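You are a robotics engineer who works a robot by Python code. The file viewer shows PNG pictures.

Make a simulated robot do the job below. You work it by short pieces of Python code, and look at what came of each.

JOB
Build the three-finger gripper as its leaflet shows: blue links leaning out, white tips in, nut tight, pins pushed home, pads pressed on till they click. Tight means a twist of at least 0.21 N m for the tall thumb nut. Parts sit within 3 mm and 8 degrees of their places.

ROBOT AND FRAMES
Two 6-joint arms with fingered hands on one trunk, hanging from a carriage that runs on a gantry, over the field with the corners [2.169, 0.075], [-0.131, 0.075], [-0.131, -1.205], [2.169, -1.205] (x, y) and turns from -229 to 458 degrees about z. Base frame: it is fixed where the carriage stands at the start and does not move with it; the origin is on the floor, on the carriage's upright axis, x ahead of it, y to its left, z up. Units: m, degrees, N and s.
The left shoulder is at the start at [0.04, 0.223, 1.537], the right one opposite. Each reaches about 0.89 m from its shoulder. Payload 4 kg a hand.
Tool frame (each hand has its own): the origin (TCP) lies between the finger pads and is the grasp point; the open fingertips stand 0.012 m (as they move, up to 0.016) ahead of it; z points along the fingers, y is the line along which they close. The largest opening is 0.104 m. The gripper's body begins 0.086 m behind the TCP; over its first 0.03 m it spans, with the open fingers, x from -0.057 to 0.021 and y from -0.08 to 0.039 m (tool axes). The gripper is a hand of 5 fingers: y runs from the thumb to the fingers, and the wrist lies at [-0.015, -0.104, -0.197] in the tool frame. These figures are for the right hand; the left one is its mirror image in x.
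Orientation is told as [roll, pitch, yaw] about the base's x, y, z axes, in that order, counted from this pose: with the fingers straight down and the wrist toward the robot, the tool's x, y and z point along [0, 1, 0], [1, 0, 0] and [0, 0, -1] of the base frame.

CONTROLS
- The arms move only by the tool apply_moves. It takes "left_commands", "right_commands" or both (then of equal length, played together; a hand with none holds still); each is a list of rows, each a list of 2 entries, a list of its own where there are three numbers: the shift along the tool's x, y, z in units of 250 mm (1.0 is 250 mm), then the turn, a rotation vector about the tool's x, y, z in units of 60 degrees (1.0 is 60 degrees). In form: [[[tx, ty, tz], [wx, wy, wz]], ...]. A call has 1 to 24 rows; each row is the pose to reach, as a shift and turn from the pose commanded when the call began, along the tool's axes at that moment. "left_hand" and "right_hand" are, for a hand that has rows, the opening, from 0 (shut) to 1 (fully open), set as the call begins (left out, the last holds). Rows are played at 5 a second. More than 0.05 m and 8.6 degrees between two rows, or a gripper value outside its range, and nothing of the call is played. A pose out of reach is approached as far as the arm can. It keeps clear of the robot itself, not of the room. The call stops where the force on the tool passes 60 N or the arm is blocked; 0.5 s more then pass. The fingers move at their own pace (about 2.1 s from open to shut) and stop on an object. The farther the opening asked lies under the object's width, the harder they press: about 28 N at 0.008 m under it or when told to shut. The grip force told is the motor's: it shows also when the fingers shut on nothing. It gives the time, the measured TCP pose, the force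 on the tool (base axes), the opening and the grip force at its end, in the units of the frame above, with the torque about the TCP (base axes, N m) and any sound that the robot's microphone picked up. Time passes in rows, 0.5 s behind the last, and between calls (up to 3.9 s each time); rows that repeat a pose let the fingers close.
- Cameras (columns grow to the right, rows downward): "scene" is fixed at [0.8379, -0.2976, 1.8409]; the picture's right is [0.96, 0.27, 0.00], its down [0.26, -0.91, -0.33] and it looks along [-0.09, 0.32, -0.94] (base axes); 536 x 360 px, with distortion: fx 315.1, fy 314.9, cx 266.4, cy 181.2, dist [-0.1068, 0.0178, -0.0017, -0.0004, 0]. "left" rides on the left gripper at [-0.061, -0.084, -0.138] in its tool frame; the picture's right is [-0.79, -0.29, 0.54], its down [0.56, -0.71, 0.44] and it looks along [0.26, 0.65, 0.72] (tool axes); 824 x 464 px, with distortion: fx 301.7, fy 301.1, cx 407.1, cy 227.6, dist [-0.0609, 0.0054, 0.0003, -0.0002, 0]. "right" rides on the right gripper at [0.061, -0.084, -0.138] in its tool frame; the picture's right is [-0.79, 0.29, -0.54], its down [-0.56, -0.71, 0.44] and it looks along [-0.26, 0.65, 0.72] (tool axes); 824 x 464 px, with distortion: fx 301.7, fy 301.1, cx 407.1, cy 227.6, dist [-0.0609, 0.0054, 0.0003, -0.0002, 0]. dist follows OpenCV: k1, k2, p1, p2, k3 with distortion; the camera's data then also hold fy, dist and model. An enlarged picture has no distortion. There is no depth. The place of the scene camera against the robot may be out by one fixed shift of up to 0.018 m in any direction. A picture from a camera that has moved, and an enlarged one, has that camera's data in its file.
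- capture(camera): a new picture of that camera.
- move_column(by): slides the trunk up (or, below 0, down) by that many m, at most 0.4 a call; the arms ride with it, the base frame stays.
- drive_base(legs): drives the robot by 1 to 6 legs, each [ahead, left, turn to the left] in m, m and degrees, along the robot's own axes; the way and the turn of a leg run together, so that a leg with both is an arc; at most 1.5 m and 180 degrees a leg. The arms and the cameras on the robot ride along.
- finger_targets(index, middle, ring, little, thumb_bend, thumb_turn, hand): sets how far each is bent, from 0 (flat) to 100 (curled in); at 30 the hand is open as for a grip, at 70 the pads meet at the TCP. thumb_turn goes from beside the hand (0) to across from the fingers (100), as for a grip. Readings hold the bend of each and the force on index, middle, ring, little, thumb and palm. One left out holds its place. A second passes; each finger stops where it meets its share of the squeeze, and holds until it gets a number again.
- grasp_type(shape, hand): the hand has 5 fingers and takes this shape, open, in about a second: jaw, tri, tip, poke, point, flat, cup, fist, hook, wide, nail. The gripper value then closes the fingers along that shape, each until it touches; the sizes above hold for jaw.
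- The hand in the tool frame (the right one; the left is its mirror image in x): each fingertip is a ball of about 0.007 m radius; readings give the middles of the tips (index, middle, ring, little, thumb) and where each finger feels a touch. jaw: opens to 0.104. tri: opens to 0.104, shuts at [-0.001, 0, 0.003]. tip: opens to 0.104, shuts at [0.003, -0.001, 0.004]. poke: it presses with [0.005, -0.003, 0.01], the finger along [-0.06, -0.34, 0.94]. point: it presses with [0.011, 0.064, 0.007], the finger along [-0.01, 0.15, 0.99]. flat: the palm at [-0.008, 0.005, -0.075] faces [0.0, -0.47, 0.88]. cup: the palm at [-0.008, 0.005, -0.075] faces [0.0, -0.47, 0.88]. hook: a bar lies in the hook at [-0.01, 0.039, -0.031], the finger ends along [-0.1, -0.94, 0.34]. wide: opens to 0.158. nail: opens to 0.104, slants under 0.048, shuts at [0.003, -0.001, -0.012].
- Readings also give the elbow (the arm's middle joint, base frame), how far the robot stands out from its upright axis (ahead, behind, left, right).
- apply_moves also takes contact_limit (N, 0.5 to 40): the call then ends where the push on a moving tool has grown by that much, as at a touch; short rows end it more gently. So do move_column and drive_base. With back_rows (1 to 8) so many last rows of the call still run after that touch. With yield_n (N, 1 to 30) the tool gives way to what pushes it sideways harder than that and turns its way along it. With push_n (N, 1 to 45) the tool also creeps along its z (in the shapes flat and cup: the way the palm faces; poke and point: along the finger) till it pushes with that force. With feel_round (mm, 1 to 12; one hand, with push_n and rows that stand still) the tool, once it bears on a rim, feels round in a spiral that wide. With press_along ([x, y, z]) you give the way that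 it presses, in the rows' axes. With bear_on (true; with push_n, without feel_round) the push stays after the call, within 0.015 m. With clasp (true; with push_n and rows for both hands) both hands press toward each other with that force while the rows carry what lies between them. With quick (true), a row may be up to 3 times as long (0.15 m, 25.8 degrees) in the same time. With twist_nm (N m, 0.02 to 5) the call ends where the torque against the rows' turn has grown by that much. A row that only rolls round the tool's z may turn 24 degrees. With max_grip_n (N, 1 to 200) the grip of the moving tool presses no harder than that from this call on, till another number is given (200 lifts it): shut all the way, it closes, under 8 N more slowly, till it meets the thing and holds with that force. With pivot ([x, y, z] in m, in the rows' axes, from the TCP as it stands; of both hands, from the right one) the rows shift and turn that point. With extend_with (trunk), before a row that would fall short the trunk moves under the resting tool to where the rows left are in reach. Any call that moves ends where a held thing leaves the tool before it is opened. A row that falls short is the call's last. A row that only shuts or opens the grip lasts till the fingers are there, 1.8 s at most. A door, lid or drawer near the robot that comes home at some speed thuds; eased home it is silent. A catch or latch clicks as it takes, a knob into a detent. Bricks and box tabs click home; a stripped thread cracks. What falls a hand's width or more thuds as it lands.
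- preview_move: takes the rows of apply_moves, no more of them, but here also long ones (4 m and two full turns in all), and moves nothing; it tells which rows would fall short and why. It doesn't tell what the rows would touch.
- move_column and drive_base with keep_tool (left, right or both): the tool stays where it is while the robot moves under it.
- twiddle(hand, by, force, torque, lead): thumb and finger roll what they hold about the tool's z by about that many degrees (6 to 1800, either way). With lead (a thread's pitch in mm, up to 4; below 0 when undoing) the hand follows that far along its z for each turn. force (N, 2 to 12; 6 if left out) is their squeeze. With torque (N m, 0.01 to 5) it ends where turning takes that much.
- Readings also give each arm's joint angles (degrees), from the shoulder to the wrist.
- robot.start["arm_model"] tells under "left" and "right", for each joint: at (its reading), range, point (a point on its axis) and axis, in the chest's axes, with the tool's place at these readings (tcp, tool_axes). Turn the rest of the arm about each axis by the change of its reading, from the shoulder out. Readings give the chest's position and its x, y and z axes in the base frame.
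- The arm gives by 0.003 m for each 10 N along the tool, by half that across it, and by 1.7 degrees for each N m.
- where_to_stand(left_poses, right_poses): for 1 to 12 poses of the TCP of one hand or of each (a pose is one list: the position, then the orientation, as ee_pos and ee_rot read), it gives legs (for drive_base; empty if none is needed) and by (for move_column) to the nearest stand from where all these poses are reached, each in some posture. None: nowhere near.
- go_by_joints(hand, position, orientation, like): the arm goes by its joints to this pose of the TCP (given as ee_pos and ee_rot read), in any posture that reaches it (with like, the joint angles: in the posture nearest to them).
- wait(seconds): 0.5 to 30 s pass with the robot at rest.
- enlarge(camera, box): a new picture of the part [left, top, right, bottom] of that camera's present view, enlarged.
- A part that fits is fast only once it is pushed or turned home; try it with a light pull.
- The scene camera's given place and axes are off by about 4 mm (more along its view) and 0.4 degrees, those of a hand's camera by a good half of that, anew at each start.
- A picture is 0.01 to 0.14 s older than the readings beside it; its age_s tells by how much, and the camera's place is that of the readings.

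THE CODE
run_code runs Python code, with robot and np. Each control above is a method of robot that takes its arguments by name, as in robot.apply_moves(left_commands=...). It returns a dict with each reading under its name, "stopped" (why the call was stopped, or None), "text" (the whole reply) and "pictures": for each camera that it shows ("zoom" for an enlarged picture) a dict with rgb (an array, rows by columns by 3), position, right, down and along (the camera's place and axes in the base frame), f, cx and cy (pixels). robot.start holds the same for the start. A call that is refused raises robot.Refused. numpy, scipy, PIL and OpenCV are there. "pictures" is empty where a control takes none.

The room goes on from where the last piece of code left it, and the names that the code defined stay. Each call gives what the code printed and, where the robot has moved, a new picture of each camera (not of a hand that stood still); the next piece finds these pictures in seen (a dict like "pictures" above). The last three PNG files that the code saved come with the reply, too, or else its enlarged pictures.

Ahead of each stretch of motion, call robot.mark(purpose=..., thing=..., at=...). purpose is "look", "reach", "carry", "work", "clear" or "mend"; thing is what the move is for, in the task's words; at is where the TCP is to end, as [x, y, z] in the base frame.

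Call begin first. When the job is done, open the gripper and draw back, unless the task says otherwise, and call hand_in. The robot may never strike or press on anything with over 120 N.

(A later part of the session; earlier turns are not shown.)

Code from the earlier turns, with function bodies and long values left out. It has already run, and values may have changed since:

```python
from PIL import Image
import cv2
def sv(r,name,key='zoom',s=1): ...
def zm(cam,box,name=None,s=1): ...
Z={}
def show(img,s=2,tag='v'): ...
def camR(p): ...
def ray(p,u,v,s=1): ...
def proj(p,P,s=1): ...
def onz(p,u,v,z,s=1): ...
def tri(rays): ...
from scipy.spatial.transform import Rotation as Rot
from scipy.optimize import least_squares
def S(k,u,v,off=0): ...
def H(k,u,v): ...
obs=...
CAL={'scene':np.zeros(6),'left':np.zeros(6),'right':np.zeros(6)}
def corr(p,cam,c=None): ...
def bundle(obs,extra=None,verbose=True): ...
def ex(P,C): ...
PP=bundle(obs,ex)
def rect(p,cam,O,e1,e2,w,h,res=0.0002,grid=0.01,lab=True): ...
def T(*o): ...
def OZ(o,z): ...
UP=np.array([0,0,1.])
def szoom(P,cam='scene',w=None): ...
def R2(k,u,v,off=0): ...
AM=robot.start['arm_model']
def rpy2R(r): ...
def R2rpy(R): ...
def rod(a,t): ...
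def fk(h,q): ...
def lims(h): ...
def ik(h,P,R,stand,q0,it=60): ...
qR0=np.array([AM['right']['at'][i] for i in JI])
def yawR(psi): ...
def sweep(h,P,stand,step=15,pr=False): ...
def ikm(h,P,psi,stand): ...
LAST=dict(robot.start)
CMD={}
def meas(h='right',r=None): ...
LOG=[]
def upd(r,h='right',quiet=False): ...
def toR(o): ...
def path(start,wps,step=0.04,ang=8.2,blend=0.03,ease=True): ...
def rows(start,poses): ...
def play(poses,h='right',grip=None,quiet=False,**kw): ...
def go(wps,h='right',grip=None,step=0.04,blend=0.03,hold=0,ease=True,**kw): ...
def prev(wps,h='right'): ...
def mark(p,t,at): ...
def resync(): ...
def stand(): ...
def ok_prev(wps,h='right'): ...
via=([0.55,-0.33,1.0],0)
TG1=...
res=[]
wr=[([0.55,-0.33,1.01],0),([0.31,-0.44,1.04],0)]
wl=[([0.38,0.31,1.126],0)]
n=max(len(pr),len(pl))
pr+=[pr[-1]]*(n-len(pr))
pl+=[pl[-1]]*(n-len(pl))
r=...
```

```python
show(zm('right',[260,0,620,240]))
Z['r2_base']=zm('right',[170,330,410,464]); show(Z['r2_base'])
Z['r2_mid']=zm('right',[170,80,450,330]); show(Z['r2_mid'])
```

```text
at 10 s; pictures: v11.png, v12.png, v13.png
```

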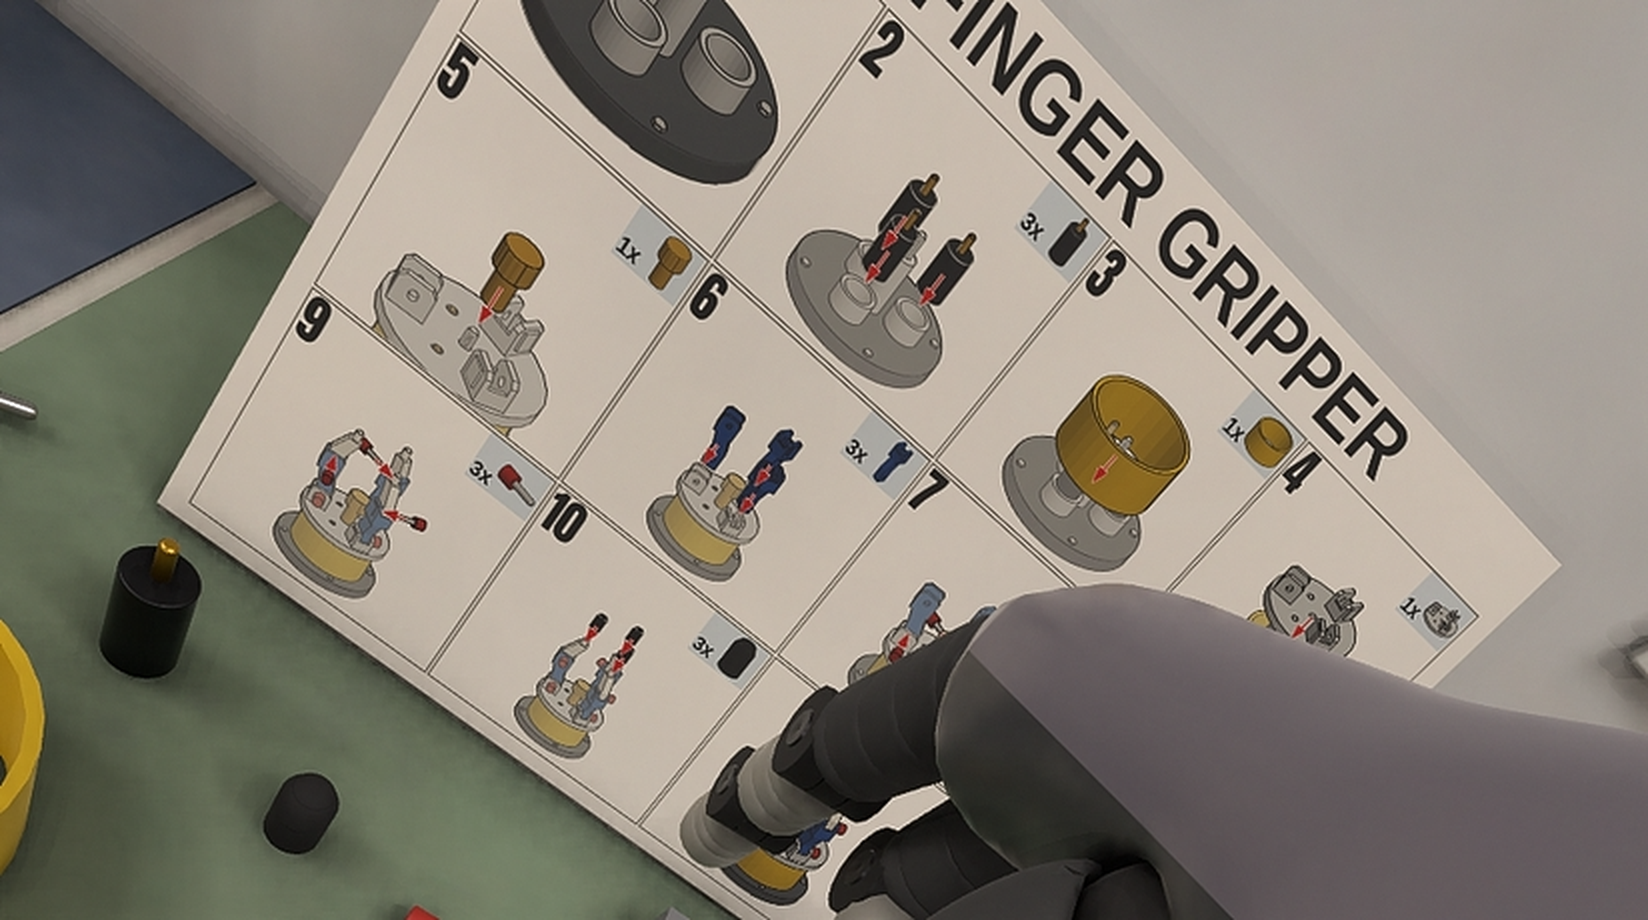

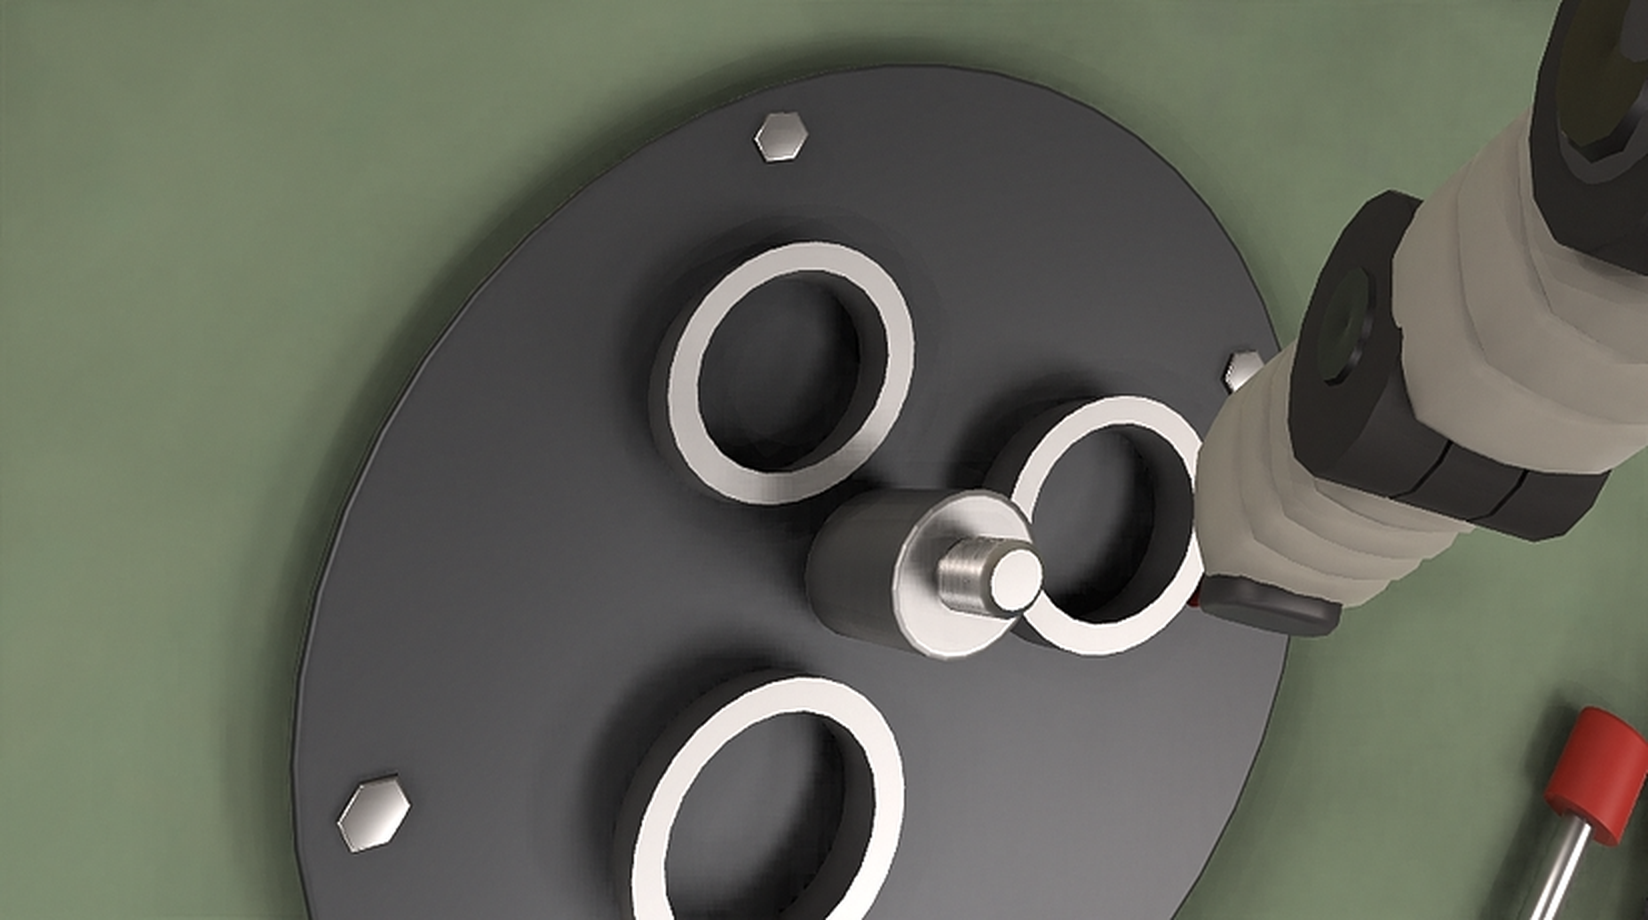

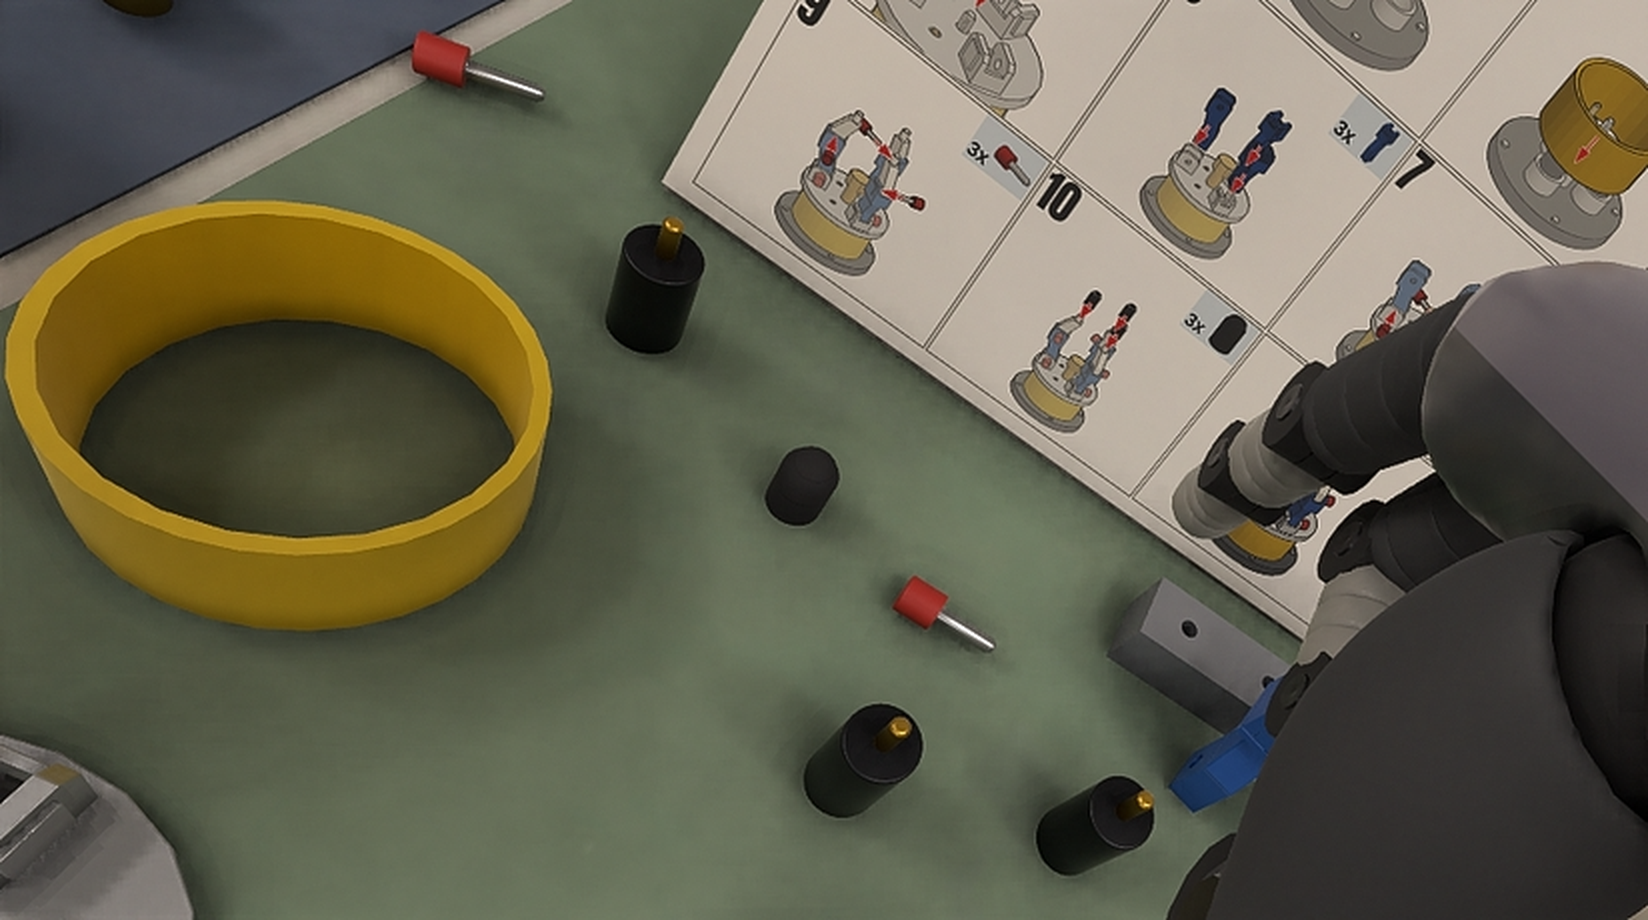

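```python
Z['r2_plate']=zm('right',[0,270,200,440])
obs['A'].append(H('r2_base',780,136)); obs['D'].append(H('r2_base',374,813)); obs['stud'].append(H('r2_base',1016,577))
obs['M1'].append(H('r2_mid',900,726)); obs['M2'].append(H('r2_mid',1145,798))
obs['M3']=[S('ring',645,224),H('l_ring',388,434),H('r2_mid',673,223)]
obs['lc']=[S('ring',627,136),H('l_ring',274,706),H('r2_mid',662,181)]
obs['post']=[S('base',488,343),H('r_base',922,313),H('l_base',704,484),H('r2_base',963,574)]
obs['cupA']=[S('base',416,303),H('r_base',679,472),H('l_base',723,665),H('r2_base',790,373)]
def bundle(obs,extra=None,verbose=True):
    names=list(obs); cams=['scene','left','right']
    key=lambda p,c:(c,)+tuple(np.round(p['position'],4))
    poses=sorted({key(p,c) for k in names for p,u,v,c in obs[k] if c!='scene'}); pi={k:i for i,k in enumerate(poses)}
    P0=np.array([tri([ray(corr(p,c),u,v) for p,u,v,c in obs[k]])[0] for k in names])
    pre=[]
    for j,k in enumerate(names):
        for p,u,v,c in obs[k]:
            o,d=ray(p,u,v); R=camR(p); pre.append((j,cams.index(c),pi.get(key(p,c),-1),o,R,R.T@d))
    n0=18+6*len(poses)
    def res(x):
        C=x[:18].reshape(3,6); J=x[18:n0].reshape(-1,6); P=x[n0:].reshape(-1,3); r=[]
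        RC=Rot.from_rotvec(C[:,3:]).as_matrix(); RJ=Rot.from_rotvec(J[:,3:]).as_matrix()
        for j,c,i,o,R,dc in pre:
            o2=o+R@C[c,:3]; d=R@RC[c]@dc
            if i>=0: o2=o2+J[i,:3]; d=RJ[i]@d
            e=P[j]-o2; r+=list((e-d*(e@d))/0.0003)
        r+=list(C[0,:3]/0.011)+list(C[0,3:]/np.radians(.4))
        for c in (1,2): r+=list(C[c,:3]/0.002)+list(C[c,3:]/np.radians(.25))
        r+=list((J[:,:3]/0.0005).ravel())+list((J[:,3:]/np.radians(.05)).ravel())
        if extra: r+=extra(dict(zip(names,P)),C)
        return np.array(r)
    s=least_squares(res,np.r_[CAL['scene'],CAL['left'],CAL['right'],np.zeros(6*len(poses)),P0.ravel()],x_scale=0.001)
    for i,c in enumerate(cams): CAL[c]=s.x[6*i:6*i+6]
    P=dict(zip(names,s.x[n0:].reshape(-1,3)))
    if verbose:
        for c in cams: print(c,CAL[c][:3]*1000,np.degrees(CAL[c][3:]))
        for k,j in zip(poses,s.x[18:n0].reshape(-1,6)): print(k[0],np.round(j[:3]*1000,2),np.round(np.degrees(j[3:]),2))
        for k in names: print(k,P[k],tri([ray(corr(p,c),u,v) for p,u,v,c in obs[k]])[1])
    return P
for k in ('A','D','stud','M1','M2'): p,u,v,c=obs[k][-1]; print(k,(onz(corr(p,c),u,v,PP[k][2])-PP[k])*1000)
PP=bundle(obs,ex)
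```

```text
A [1.2116 0.2027 0.    ]
D [ 1.2966 -0.159   0.    ]
stud [1.4145 0.2814 0.    ]
M1 [1.2268 0.3852 0.    ]
M2 [1.6044 0.7168 0.    ]
scene [2.3339 6.9981 7.1394] [-0.2418  0.1572 -0.0233]
left [-0.744  -0.0013  0.3027] [-0.0253  0.0708  0.2705]
right [ 0.67   -0.5223  0.6665] [ 0.1117 -0.2786 -0.0784]
left [0.03 0.04 0.01] [ 0.01  0.01 -0.01]
right [ 0.02 -0.08  0.27] [ 0.01 -0.01 -0.02]
right [-0.05  0.04 -0.27] [-0.01  0.    0.03]
A [0.6671 0.0313 0.8636] [0.13, 0.27, 0.27, 0.09]
B [0.752  0.0314 0.8636] [0.15, 0.15, 0.24]
C [ 0.7517 -0.0536  0.8637] [0.29, 0.29]
D [ 0.6671 -0.0536  0.8635] [0.22, 0.18, 0.22, 0.16]
stud [ 0.7099 -0.0112  0.927 ] [0.35, 0.64, 0.52, 0.38]
M1 [0.6687 0.1003 0.9047] [0.08, 0.24, 0.16, 0.12]
M2 [0.7452 0.1218 0.9048] [0.11, 0.24, 0.13, 0.24]
h1a [0.8949 0.0612 0.866 ] [0.27, 0.31, 0.27]
h1b [0.8952 0.0465 0.8659] [0.29, 0.19, 0.19]
h1c [0.8745 0.0462 0.8657] [0.41, 0.12, 0.44]
h1d [0.8748 0.0609 0.8656] [0.57, 0.49, 0.45]
pc [ 0.5198 -0.0458  0.8582] [0.07, 0.07]
p1 [ 0.4932 -0.0318  0.8582] [0.04, 0.04]
p2 [ 0.5452 -0.0299  0.8583] [0.06, 0.06]
p3 [ 0.521  -0.0757  0.8583] [0.06, 0.06]
tip2 [ 0.9345 -0.0112  0.9152] [0.24, 0.33, 0.13]
tip3 [ 0.9344 -0.076   0.9152] [0.21, 0.55, 0.49]
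rackc [0.8594 0.0778 0.8661] [0.41, 0.59, 0.45]
M3 [0.5308 0.2021 0.9049] [0.15, 0.17, 0.13]
lc [0.4994 0.2566 0.8561] [0.36, 0.24, 0.52]
post [ 0.7096 -0.0112  0.9077] [0.23, 0.17, 0.07, 0.16]
cupA [0.6833 0.0038 0.8776] [0.21, 0.37, 0.05, 0.59]
at 10 s; pictures: 086_zoom.png
```

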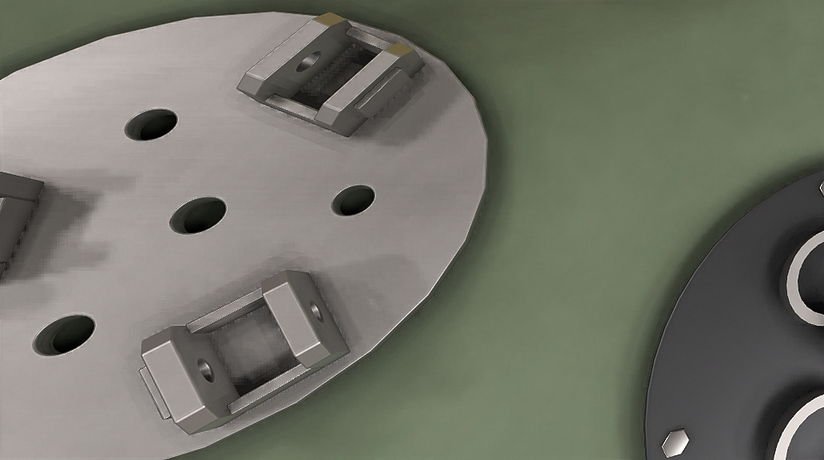

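```python
C0=np.array([0.7095,-0.0111])
def dv(a): return np.array([np.cos(np.radians(a)),np.sin(np.radians(a)),0.])
def ang(v): return np.degrees(np.arctan2(v[1],v[0]))
def tips(h='right'): t=np.array(LAST[h+'_fingertips']); return t[0],t[4]
def hz(P=None,w=200,cam='right',tool=None):
    """hand camera zoom round a world point or a tool point"""
    p=robot.capture(camera=cam)['pictures'][cam]
    if P is None: m=meas(cam); P=m[0]+m[1]@np.array(tool if tool is not None else [0,0,0.01])
    u,v=proj(corr(p,cam),P)[0]; h=w*464/824
    l=int(np.clip(round(u-w/2),0,824-w)); t=int(np.clip(round(v-h/2),0,464-h))
    return zm(cam,[l,t,int(l+w),int(t+h)])
hc=OZ(S('base',689,372),.869); tc=OZ(S('base',797,356),.869); print(hc,tc,ang(tc-hc))
w=[([hc[0]+0.002,hc[1]+0.001,0.915],115)]
print(ok_prev(w)); mark('reach','pin lying on the base',w[0][0])
go(w,grip=0.27,step=0.025,hold=2); print(tips(),LAST['right_joint angles'])
Z['a1']=hz(w=240,tool=[0,0,0.02]); show(Z['a1'])
```

```text
[0.7589 0.0083 0.869 ] [0.7859 0.0207 0.869 ] 24.736360219901858
every row is in reach
t=12.3 pos [0.7608, 0.0089, 0.9141] rot [0.2, -0.1, 115.0] F [0.4, 0.0, 0.4] M [0.0, 0.0, -0.01] gap 0.0265 grip 0.0 ff [0.0, 0.1, 0.0, 0.1, 0.0, 0.0] | stop: None | right joints allow a turn about the tool's z of: [10.0, -130.0]
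(array([0.0073, 0.02  , 0.0036]), array([ 0.0002, -0.0226,  0.0029])) [-29.7, 48.8, 0.0, 85.7, 87.4, -28.9, -56.4]
at 12 s; pictures: scene, right, v14.png
```

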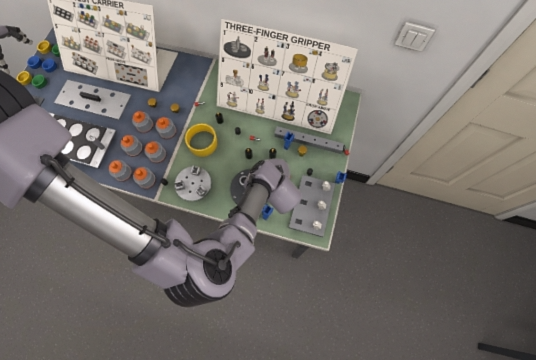

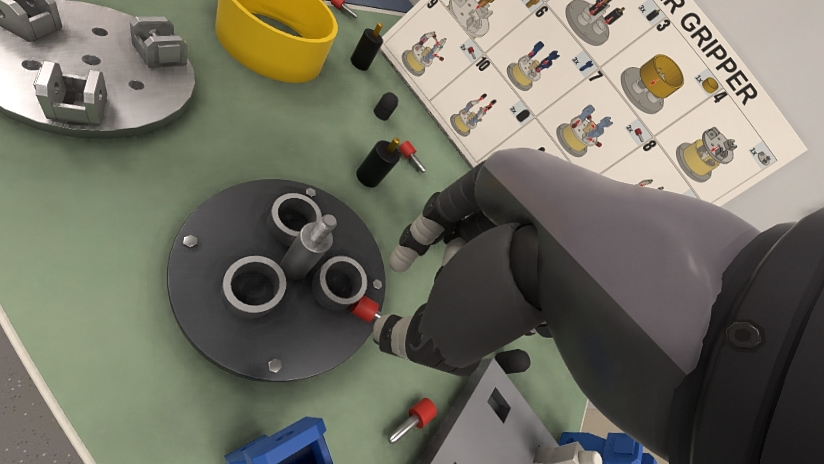

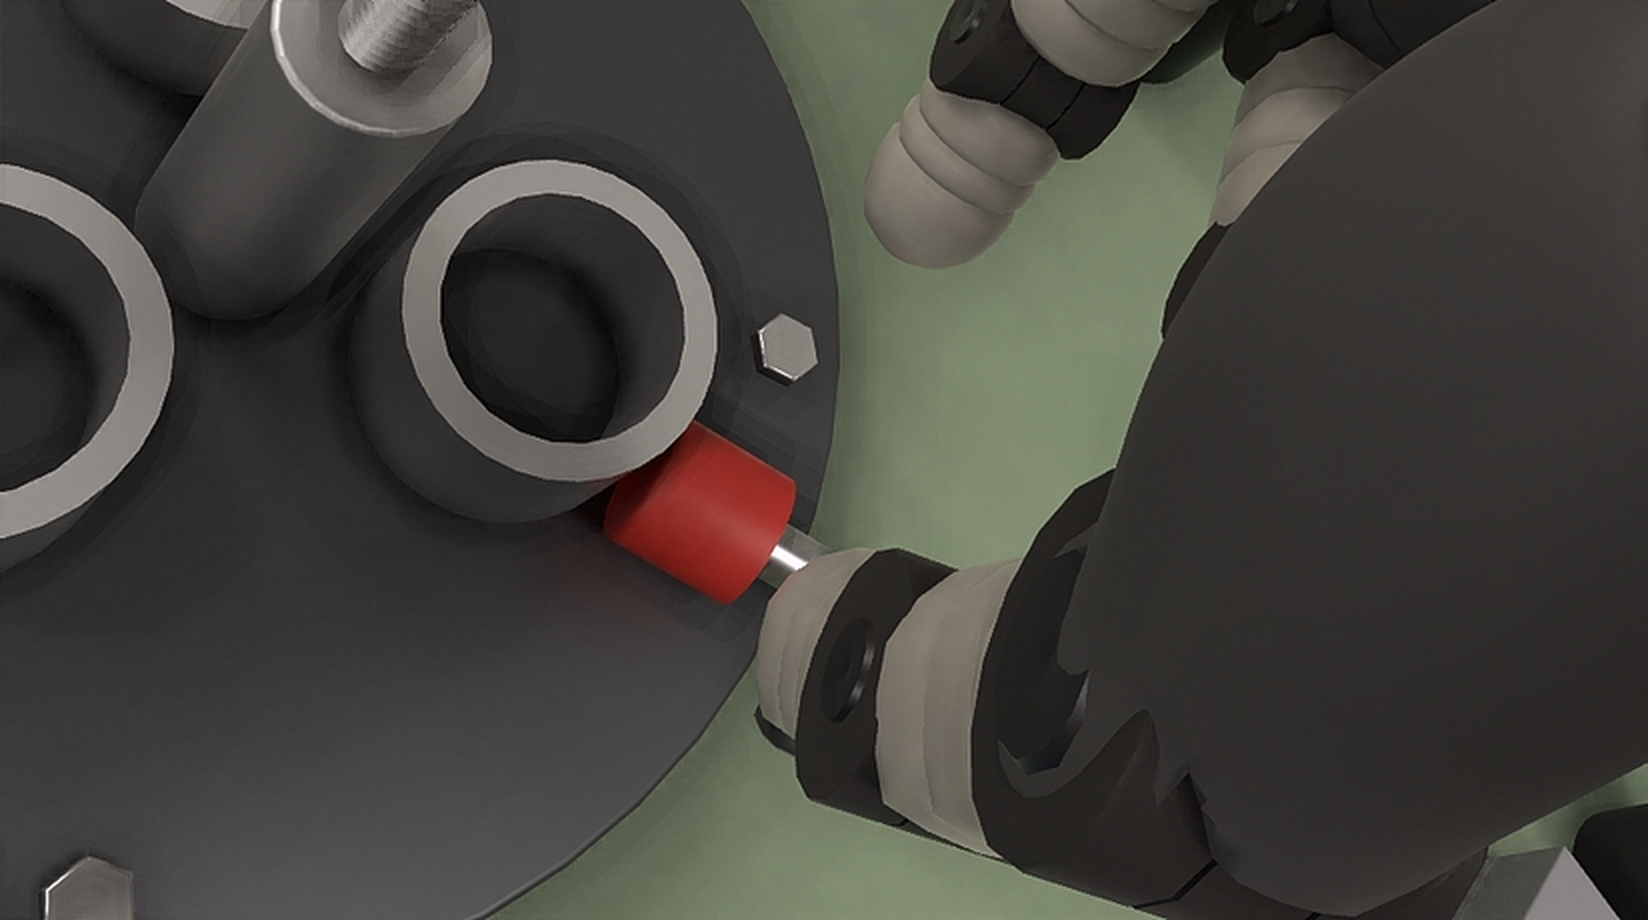

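```python
def canvas(p,s=2):
    return np.array(Image.fromarray(p['rgb']).resize((int(p['rgb'].shape[1]*s),int(p['rgb'].shape[0]*s)),Image.LANCZOS))
def poly(im,p,cam,P,col=(0,255,255),s=2,closed=True):
    uv=proj(corr(p,cam),P,s); cv2.polylines(im,[np.round(uv*16).astype(np.int32)],closed,col,1,cv2.LINE_AA,4)
def circ(c,r,n=UP,N=60):
    n=np.array(n,float)/np.linalg.norm(n); a=np.cross(n,[.3,.5,.81]); a/=np.linalg.norm(a); b=np.cross(n,a)
    t=np.linspace(0,2*np.pi,N)[:,None]; return np.array(c)+r*(np.cos(t)*a+np.sin(t)*b)
def ball(im,p,cam,c,r,col=(255,0,255),s=2): poly(im,p,cam,circ(c,r,np.array(c)-corr(p,cam)['position']),col,s)
def drawtips(im,p,h='right',s=2):
    m=meas(h); i,t=tips(h); ball(im,p,h,m[0]+m[1]@i,0.0074,s=s); ball(im,p,h,m[0]+m[1]@t,0.0083,s=s)
HL=0.015; SL=0.0235
def drawpin(im,p,cam,c,d,s=2):
    c=np.array(c); d=np.array(d)
    for a,r in ((-HL/2,.007),(HL/2,.007),(HL/2,.003),(HL/2+SL-.003,.003),(HL/2+SL,.0015)): poly(im,p,cam,circ(c+a*d,r,d),s=s)
p=Z['a1']; im=canvas(p); drawtips(im,p); drawpin(im,p,'right',hc,dv(24.7))
CUP={k:np.r_[C0,0]+0.03*dv(a) for k,a in (('A',150),('B',30),('C',270))}
for c in CUP.values():
    for r in (.0125,.016): poly(im,p,'right',circ(c+0.878*UP,r))
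poly(im,p,'right',circ(PP['B'],.0035)); poly(im,p,'right',circ([*C0,.908],.009))
show(im,1)
```

```text
at 12 s; pictures: v15.png
```

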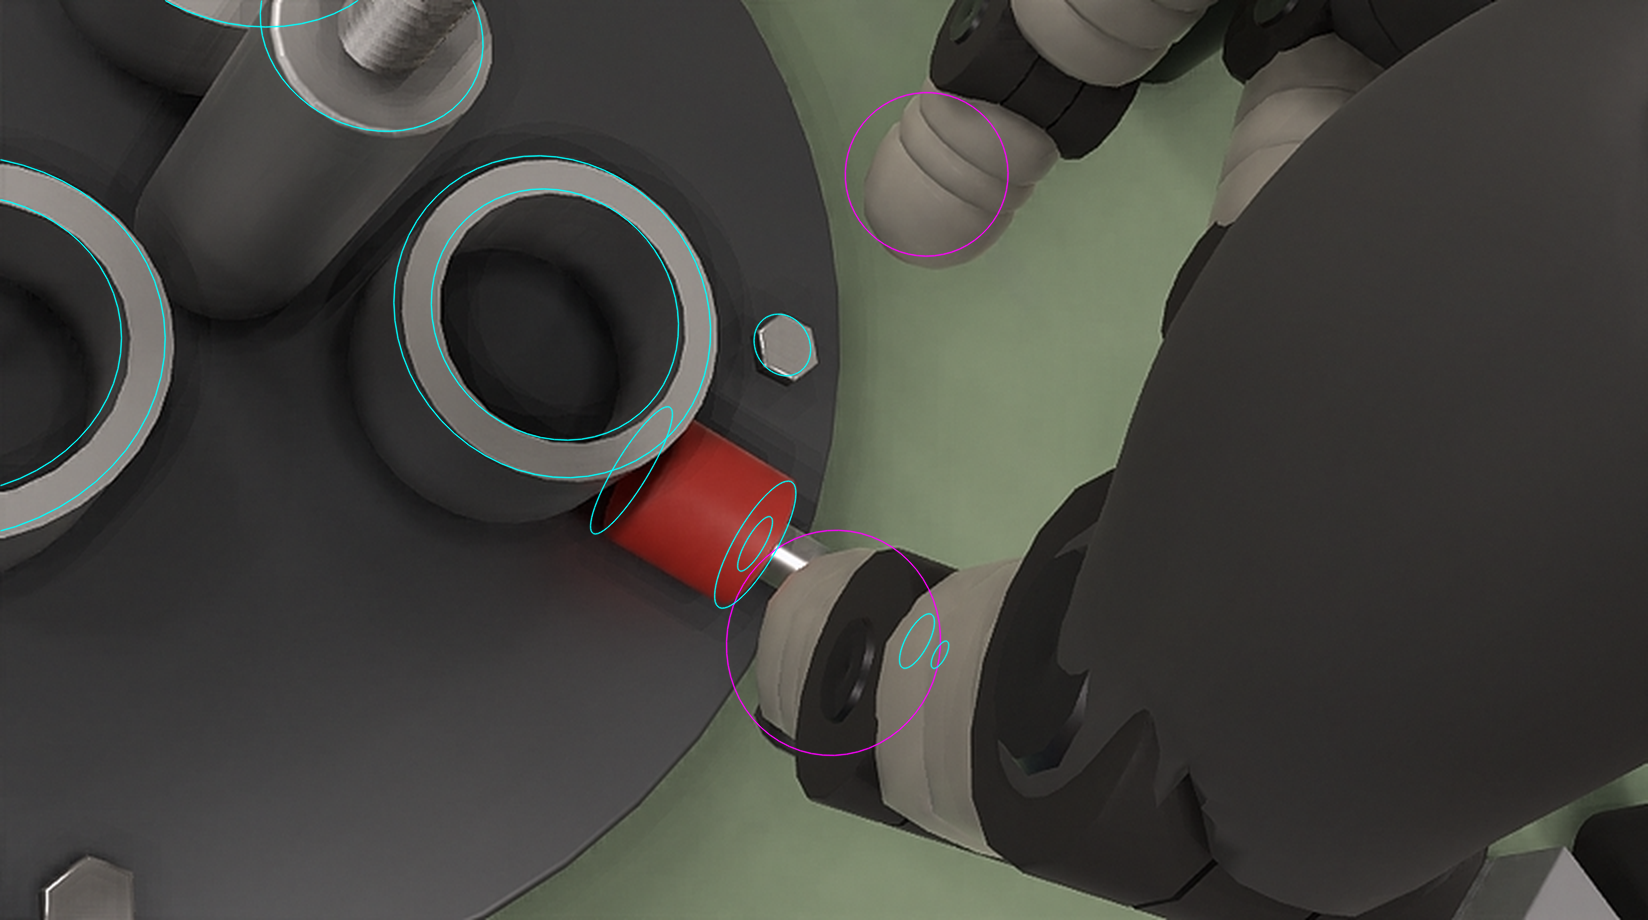

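```python
PC=np.array([0.0034,-0.0012,0.0033])  # pinch centre in tool
def tcp_for(P,R,off=None): return np.array(P,float)-toR(R)@(PC if off is None else np.array(off))
psi=103; g=hc+0.0015*dv(24.7)
t=tcp_for(g,psi); t[2]=0.879
mark('reach','pin lying on the base',[t[0],t[1],0.873])
go([(t+[0,0,0.015],psi),(t,psi)],grip=0.235,step=0.012,contact_limit=None) if False else go([(t+[0,0,0.015],psi),(t,psi)],grip=0.235,step=0.012)
t2=t.copy(); t2[2]=0.869
go([(t2,psi)],step=0.0012,ease=False,contact_limit=2); print(tips())
p=hz(w=200); im=canvas(p); drawtips(im,p); drawpin(im,p,'right',hc,dv(24.7)); show(im,1)
```

```text
t=13.8 pos [0.7628, 0.0117, 0.8779] rot [0.2, -0.1, 103.3] F [0.3, 0.5, 0.1] M [0.02, -0.02, -0.02] gap 0.0243 grip 0.1 ff [0.1, 0.1, 0.0, 0.0, 0.0, 0.1] | stop: None | right joints allow a turn about the tool's z of: [0.0, -130.0]
t=15.5 pos [0.7637, 0.0099, 0.875] rot [0.2, -0.1, 103.3] F [0.2, -0.9, 1.8] M [0.02, 0.0, 0.02] gap 0.0223 grip 0.0 ff [2.2, 0.0, 0.0, 0.1, 0.0, 0.0] | stop: stopped in row 6 (right hand): the force on the tool changed by as much as was asked; the commanded pose now lies on the row's line, as far along as the tool got | right joints allow a turn about the tool's z of: [0.0, -100.0] / stopped in row 6 (right hand): the force on the tool changed by as much as was asked; the commanded pose now lies on the row's line, as far along as the tool got
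  ended 6.1 mm from aim
(array([0.0071, 0.0169, 0.0038]), array([ 0.0003, -0.0196,  0.0027]))
at 15 s; pictures: scene, right, v16.png
```

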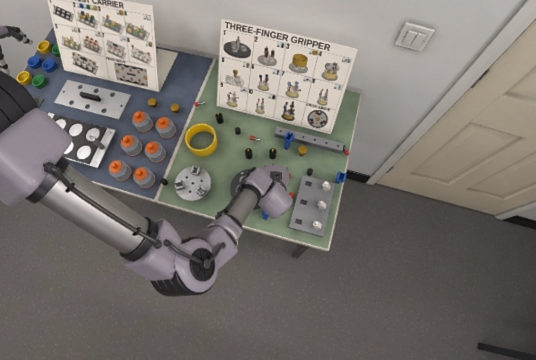

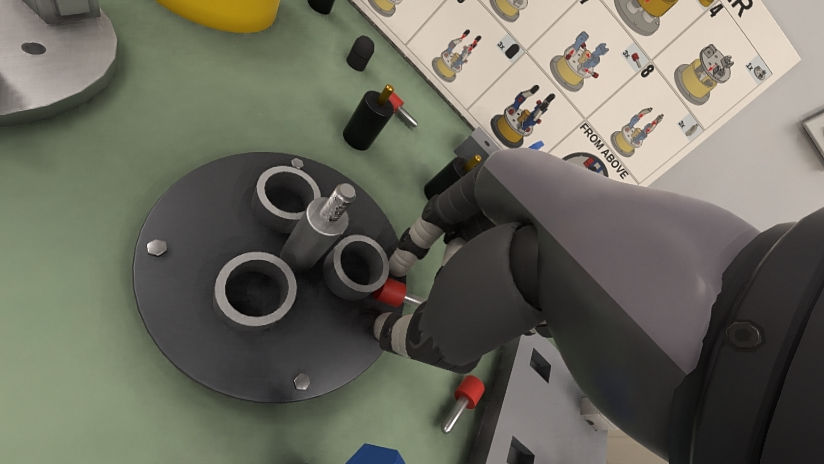

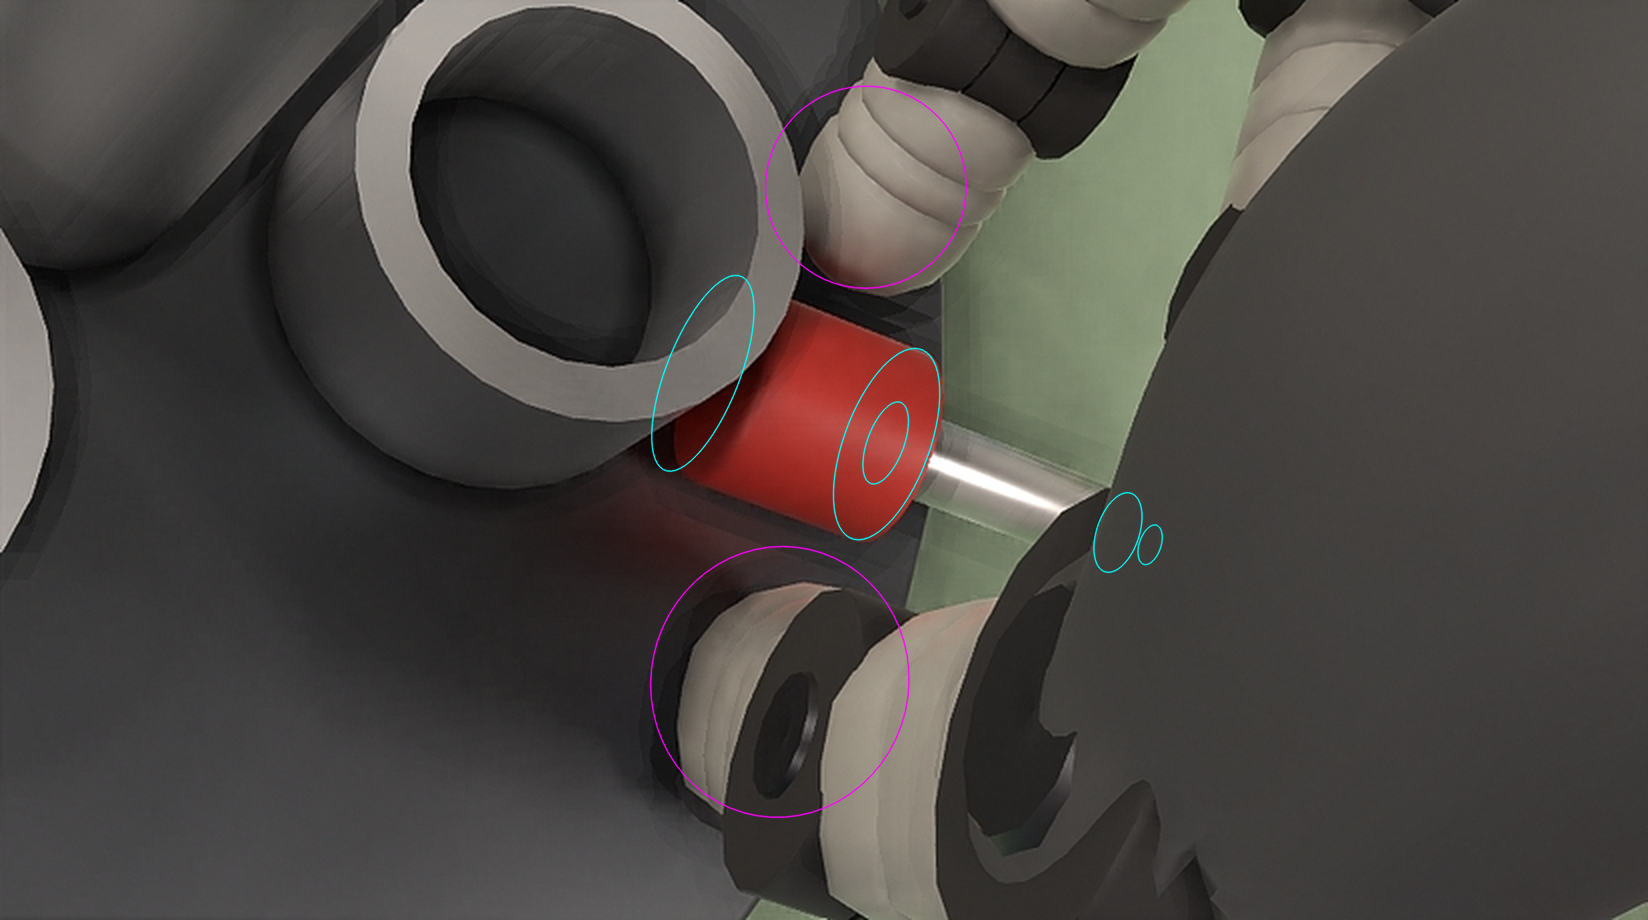

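```python
print([l for l in LOG[-1].split('\n') if 'touch' in l or 'feel' in l])
def grip(v,h='right',n=1,**kw): return play([CMD[h]]*n,h,v,**kw)
mark('carry','pin lying on the base',[CMD['right'][0][0]+0.004,CMD['right'][0][1]+0.002,0.91])
grip(0.0,max_grip_n=14); print(tips())
c=CMD['right'][0]
go([(c+0.002*dv(25)+[0,0,0.008],psi),(c+0.006*dv(25)+[0,0,0.04],psi)],step=0.015); print(tips())
Z['a2']=hz(w=200); show(Z['a2'])
```

```text
['right_touch: [[0.0076, 0.02, 0.0111], -, -, -, -]']
t=17.0 pos [0.7636, 0.0121, 0.8755] rot [0.1, -0.1, 103.3] F [0.1, -0.9, -0.2] M [-0.01, -0.02, -0.01] gap 0.0081 grip 13.8 ff [12.9, 0.0, 0.0, 0.1, 12.7, 0.0] | stop: None | right joints allow a turn about the tool's z of: [0.0, -100.0]
(array([0.0057, 0.0092, 0.0039]), array([-0.0037, -0.0121,  0.0013]))
t=18.3 pos [0.7696, 0.0156, 0.9136] rot [0.1, -0.1, 103.3] F [-0.4, -0.4, -0.3] M [0.01, 0.0, -0.02] gap 0.0065 grip 14.2 ff [13.6, 0.0, 0.0, 0.1, 13.0, 0.0] | stop: None | right joints allow a turn about the tool's z of: [0.0, -140.0]
(array([0.0057, 0.0092, 0.0039]), array([-0.002 , -0.0108,  0.003 ]))
at 18 s; pictures: scene, right, v17.png
```

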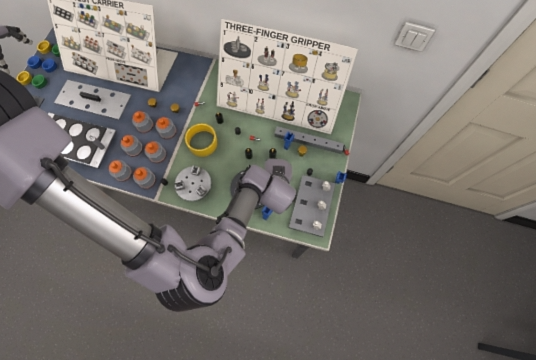

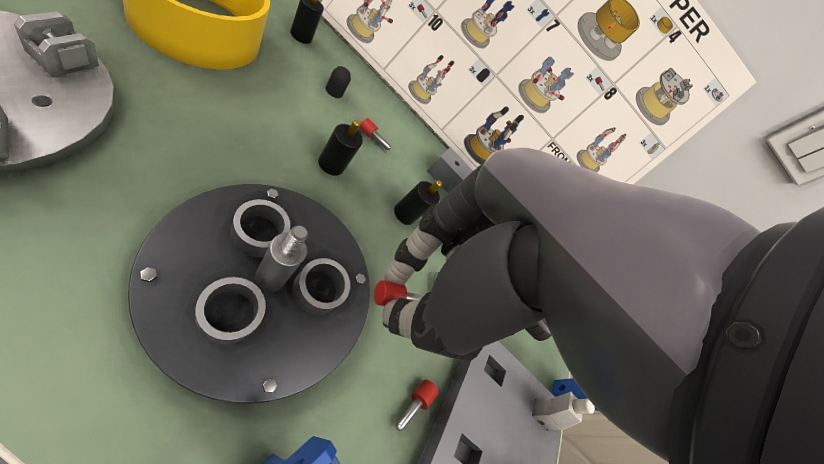

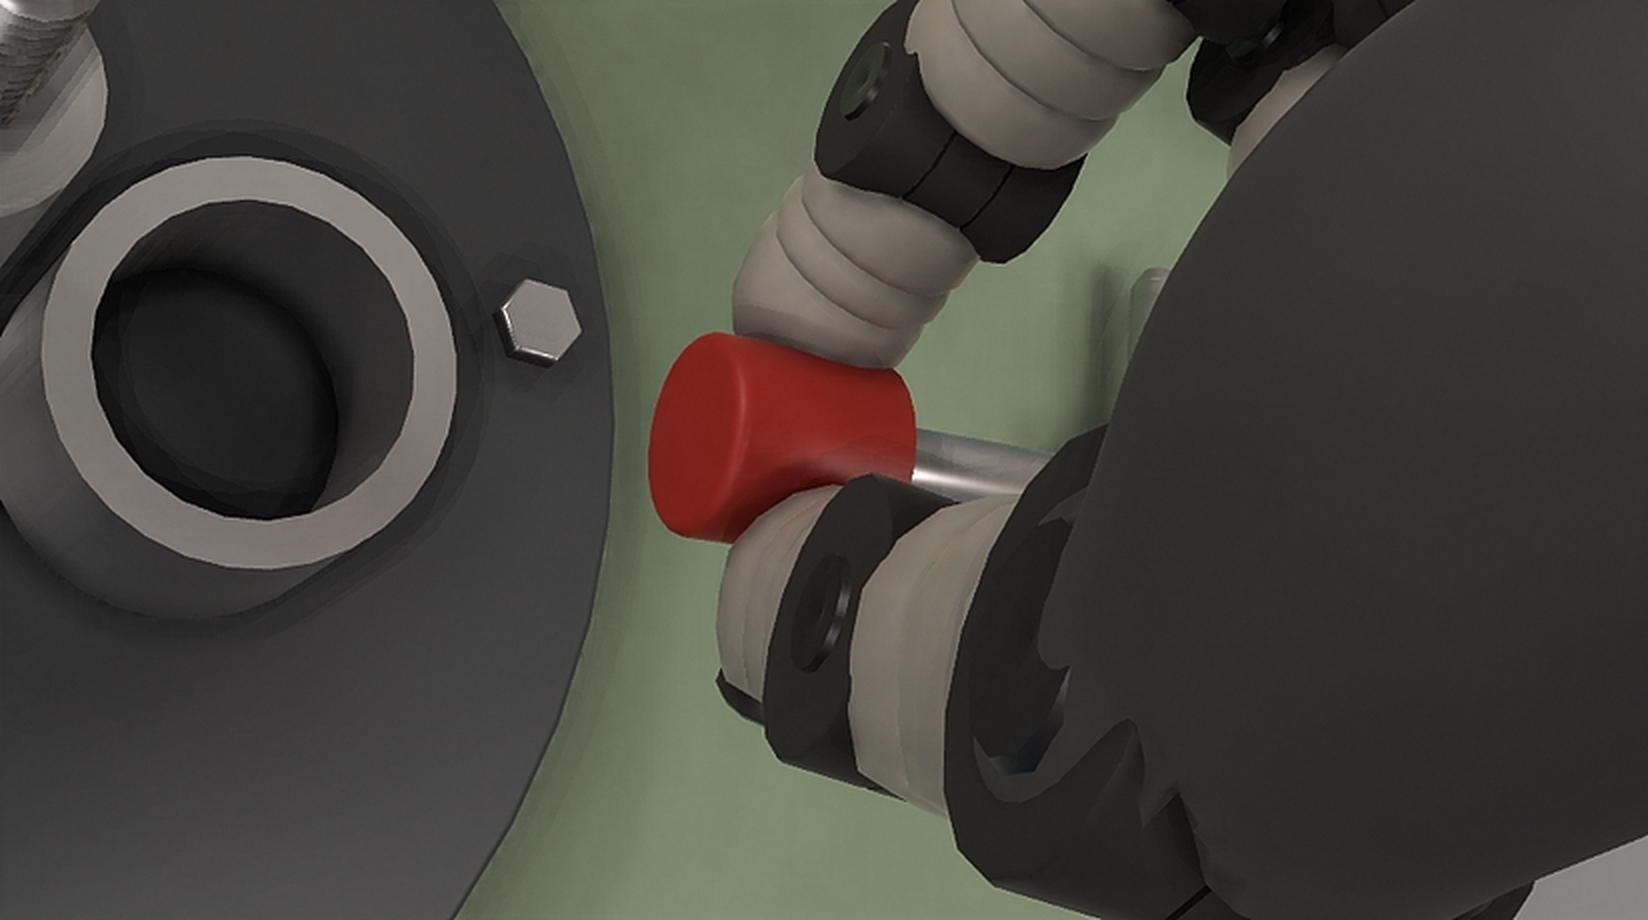

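```python
print([l for l in LOG[-1].split('\n') if 'touch' in l or 'bend' in l])
HL=0.014; SL=0.0235
from scipy.spatial import ConvexHull
def hull_dist(uv,pts):
    Hh=ConvexHull(uv); return (pts@Hh.equations[:,:2].T+Hh.equations[:,2]).max(1)
def fitpin(views,c0,d0,prior=None,verbose=True):
    """views: list of (p,cam,head silhouette pts, shaft silhouette pts, backface pts, frontface pts), pixel at 2x"""
    def un(x): 
        d=np.array([np.cos(x[3])*np.cos(x[4]),np.sin(x[3])*np.cos(x[4]),np.sin(x[4])]); return x[:3],d
    def res(x):
        c,d=un(x); r=[]
        for p,cam,hs,ss,bf,ff in views:
            q=corr(p,cam); k=q['f']*2/np.linalg.norm(c-q['position'])*0.0001
            if len(hs): r+=list(hull_dist(proj(q,np.vstack([circ(c+a*d,rr,d) for a,rr in ((-HL/2,.0063),(-HL/2+.0007,.007),(HL/2-.0007,.007),(HL/2,.0063))]),2),np.array(hs,float))/k)
            if len(ss): r+=list(hull_dist(proj(q,np.vstack([circ(c+a*d,rr,d) for a,rr in ((0,.003),(HL/2+SL-.003,.003),(HL/2+SL,.0016))]),2),np.array(ss,float))/k)
            if len(bf): r+=list(hull_dist(proj(q,circ(c-(HL/2-.0002)*d,.0067,d),2),np.array(bf,float))/k)
            if len(ff): r+=list(hull_dist(proj(q,circ(c+(HL/2-.0002)*d,.0067,d),2),np.array(ff,float))/k)
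        if prior: r+=list(prior(c,d))
        return np.array(r)
    s=least_squares(res,np.r_[c0,np.arctan2(d0[1],d0[0]),np.arcsin(d0[2])],x_scale=[.001]*3+[.03]*2,diff_step=None,loss='soft_l1',f_scale=2)
    c,d=un(s.x)
    if verbose:
        m=meas(); cov=np.sqrt(np.diag(np.linalg.pinv(s.jac.T@s.jac)))
        print('head',c,'dir %.1f elev %.1f'%(ang(d),np.degrees(np.arcsin(d[2]))),'tip',c+d*(HL/2+SL),'rms',np.sqrt(np.mean(s.fun**2)).round(2),'sd',np.round(cov[:3]*1000,2),np.degrees(cov[3:]).round(1)); print(' in tool',m[1].T@(c-m[0]),m[1].T@d)
    return c,d
m=meas(); c,d=fitpin([(Z['a2'],'right',[(649,455),(660,395),(690,348),(716,332),(765,340),(905,380),(916,425),(912,475),(725,541),(685,536),(657,502)],[(925,429),(1045,452),(920,483),(1020,494)],[(744,400),(738,365),(735,465),(715,510)],[])],m[0]+m[1]@PC,dv(25))
im=canvas(Z['a2']); drawpin(im,Z['a2'],'right',c,d); drawtips(im,Z['a2']); show(im,1)
```

```text
['left_bend: [30.0, 30.0, 30.0, 30.0, 30.0, 98.0]', 'right_bend: [68.0, 100.0, 100.0, 100.0, 67.0, 100.0]', 'right_touch: [[0.0053, 0.0064, 0.0045], -, -, -, [0.0001, -0.0074, 0.0042]]']
head [0.7652 0.011  0.9085] dir 36.6 elev -0.1 tip [0.7897 0.0291 0.9084] rms 6.39 sd [0.14 0.37 0.58] [0.6 0.5]
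 in tool [ 0.0053 -0.0035  0.0052] [-0.9188  0.3948  0.001 ]
at 18 s; pictures: v18.png
```

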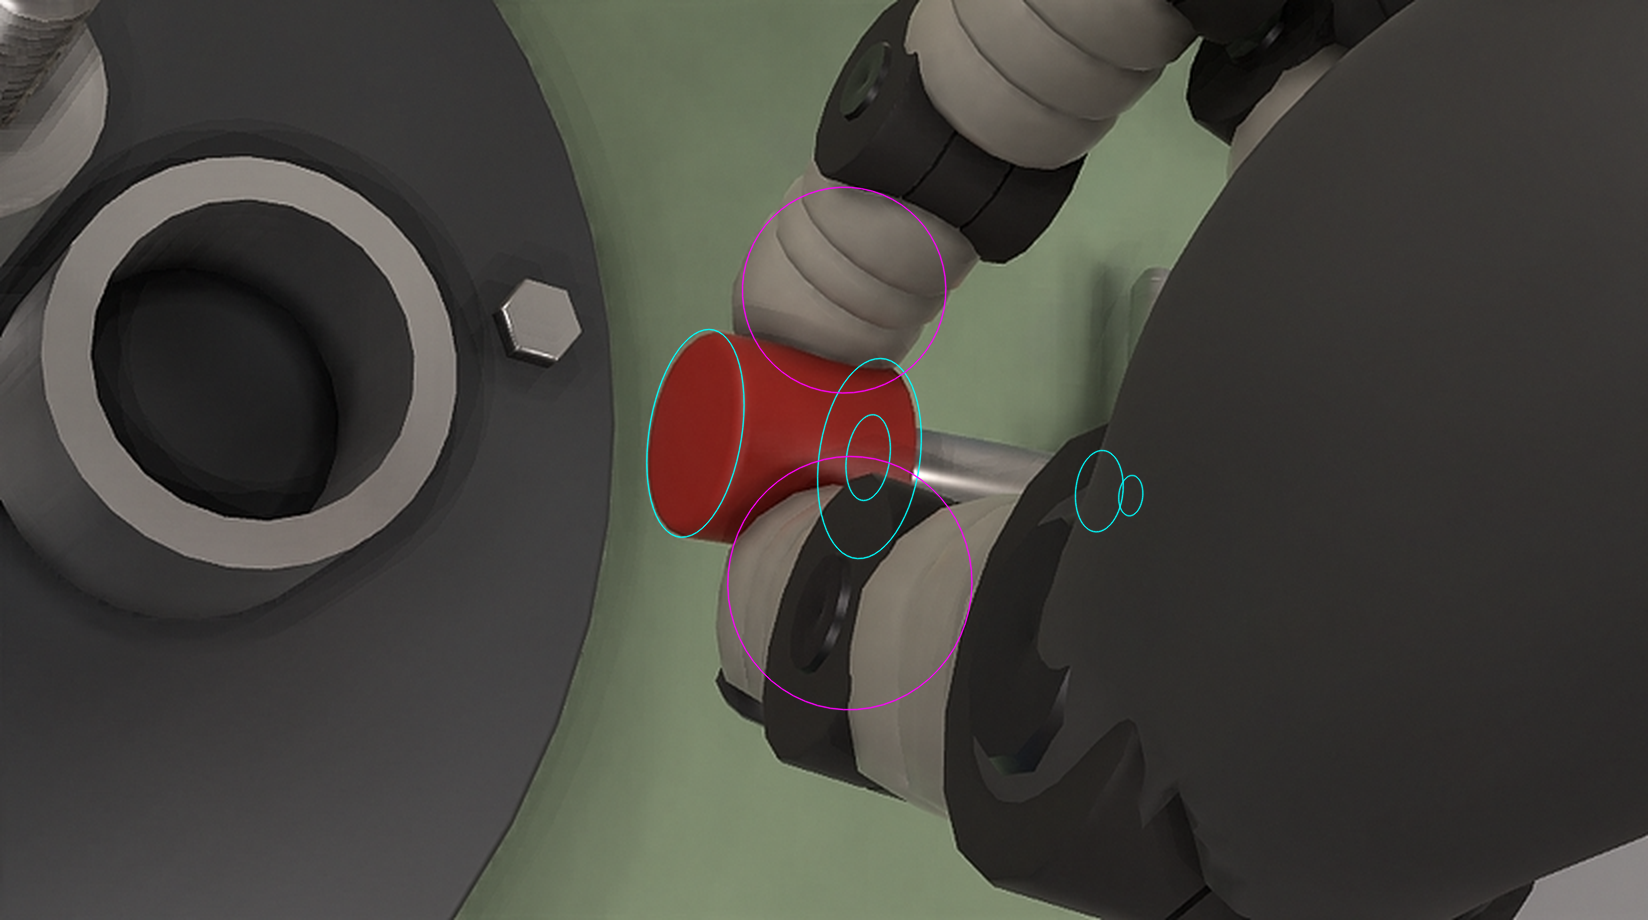

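```python
Z['a3']=zm('right',[330,130,690,400]); show(Z['a3'])
def toolray(p,u,v,s=2,h='right',m=None):
    m=m or meas(h); o,d=ray(corr(p,h),u,v,s); return m[1].T@(o-m[0]),m[1].T@d
def onx(p,u,v,x): o,d=toolray(p,u,v); return o+d*(x-o[0])/d[0]
print('idx DIP',onx(Z['a2'],868,78,0.0155),'th IP',onx(Z['a2'],820,610,0.009),'th MCP',onx(Z['a2'],1020,690,0.011))
```

```text
idx DIP [ 0.0155  0.015  -0.0109] th IP [ 0.009  -0.0245 -0.0188] th MCP [ 0.011  -0.0368 -0.047 ]
at 18 s; pictures: v19.png
```

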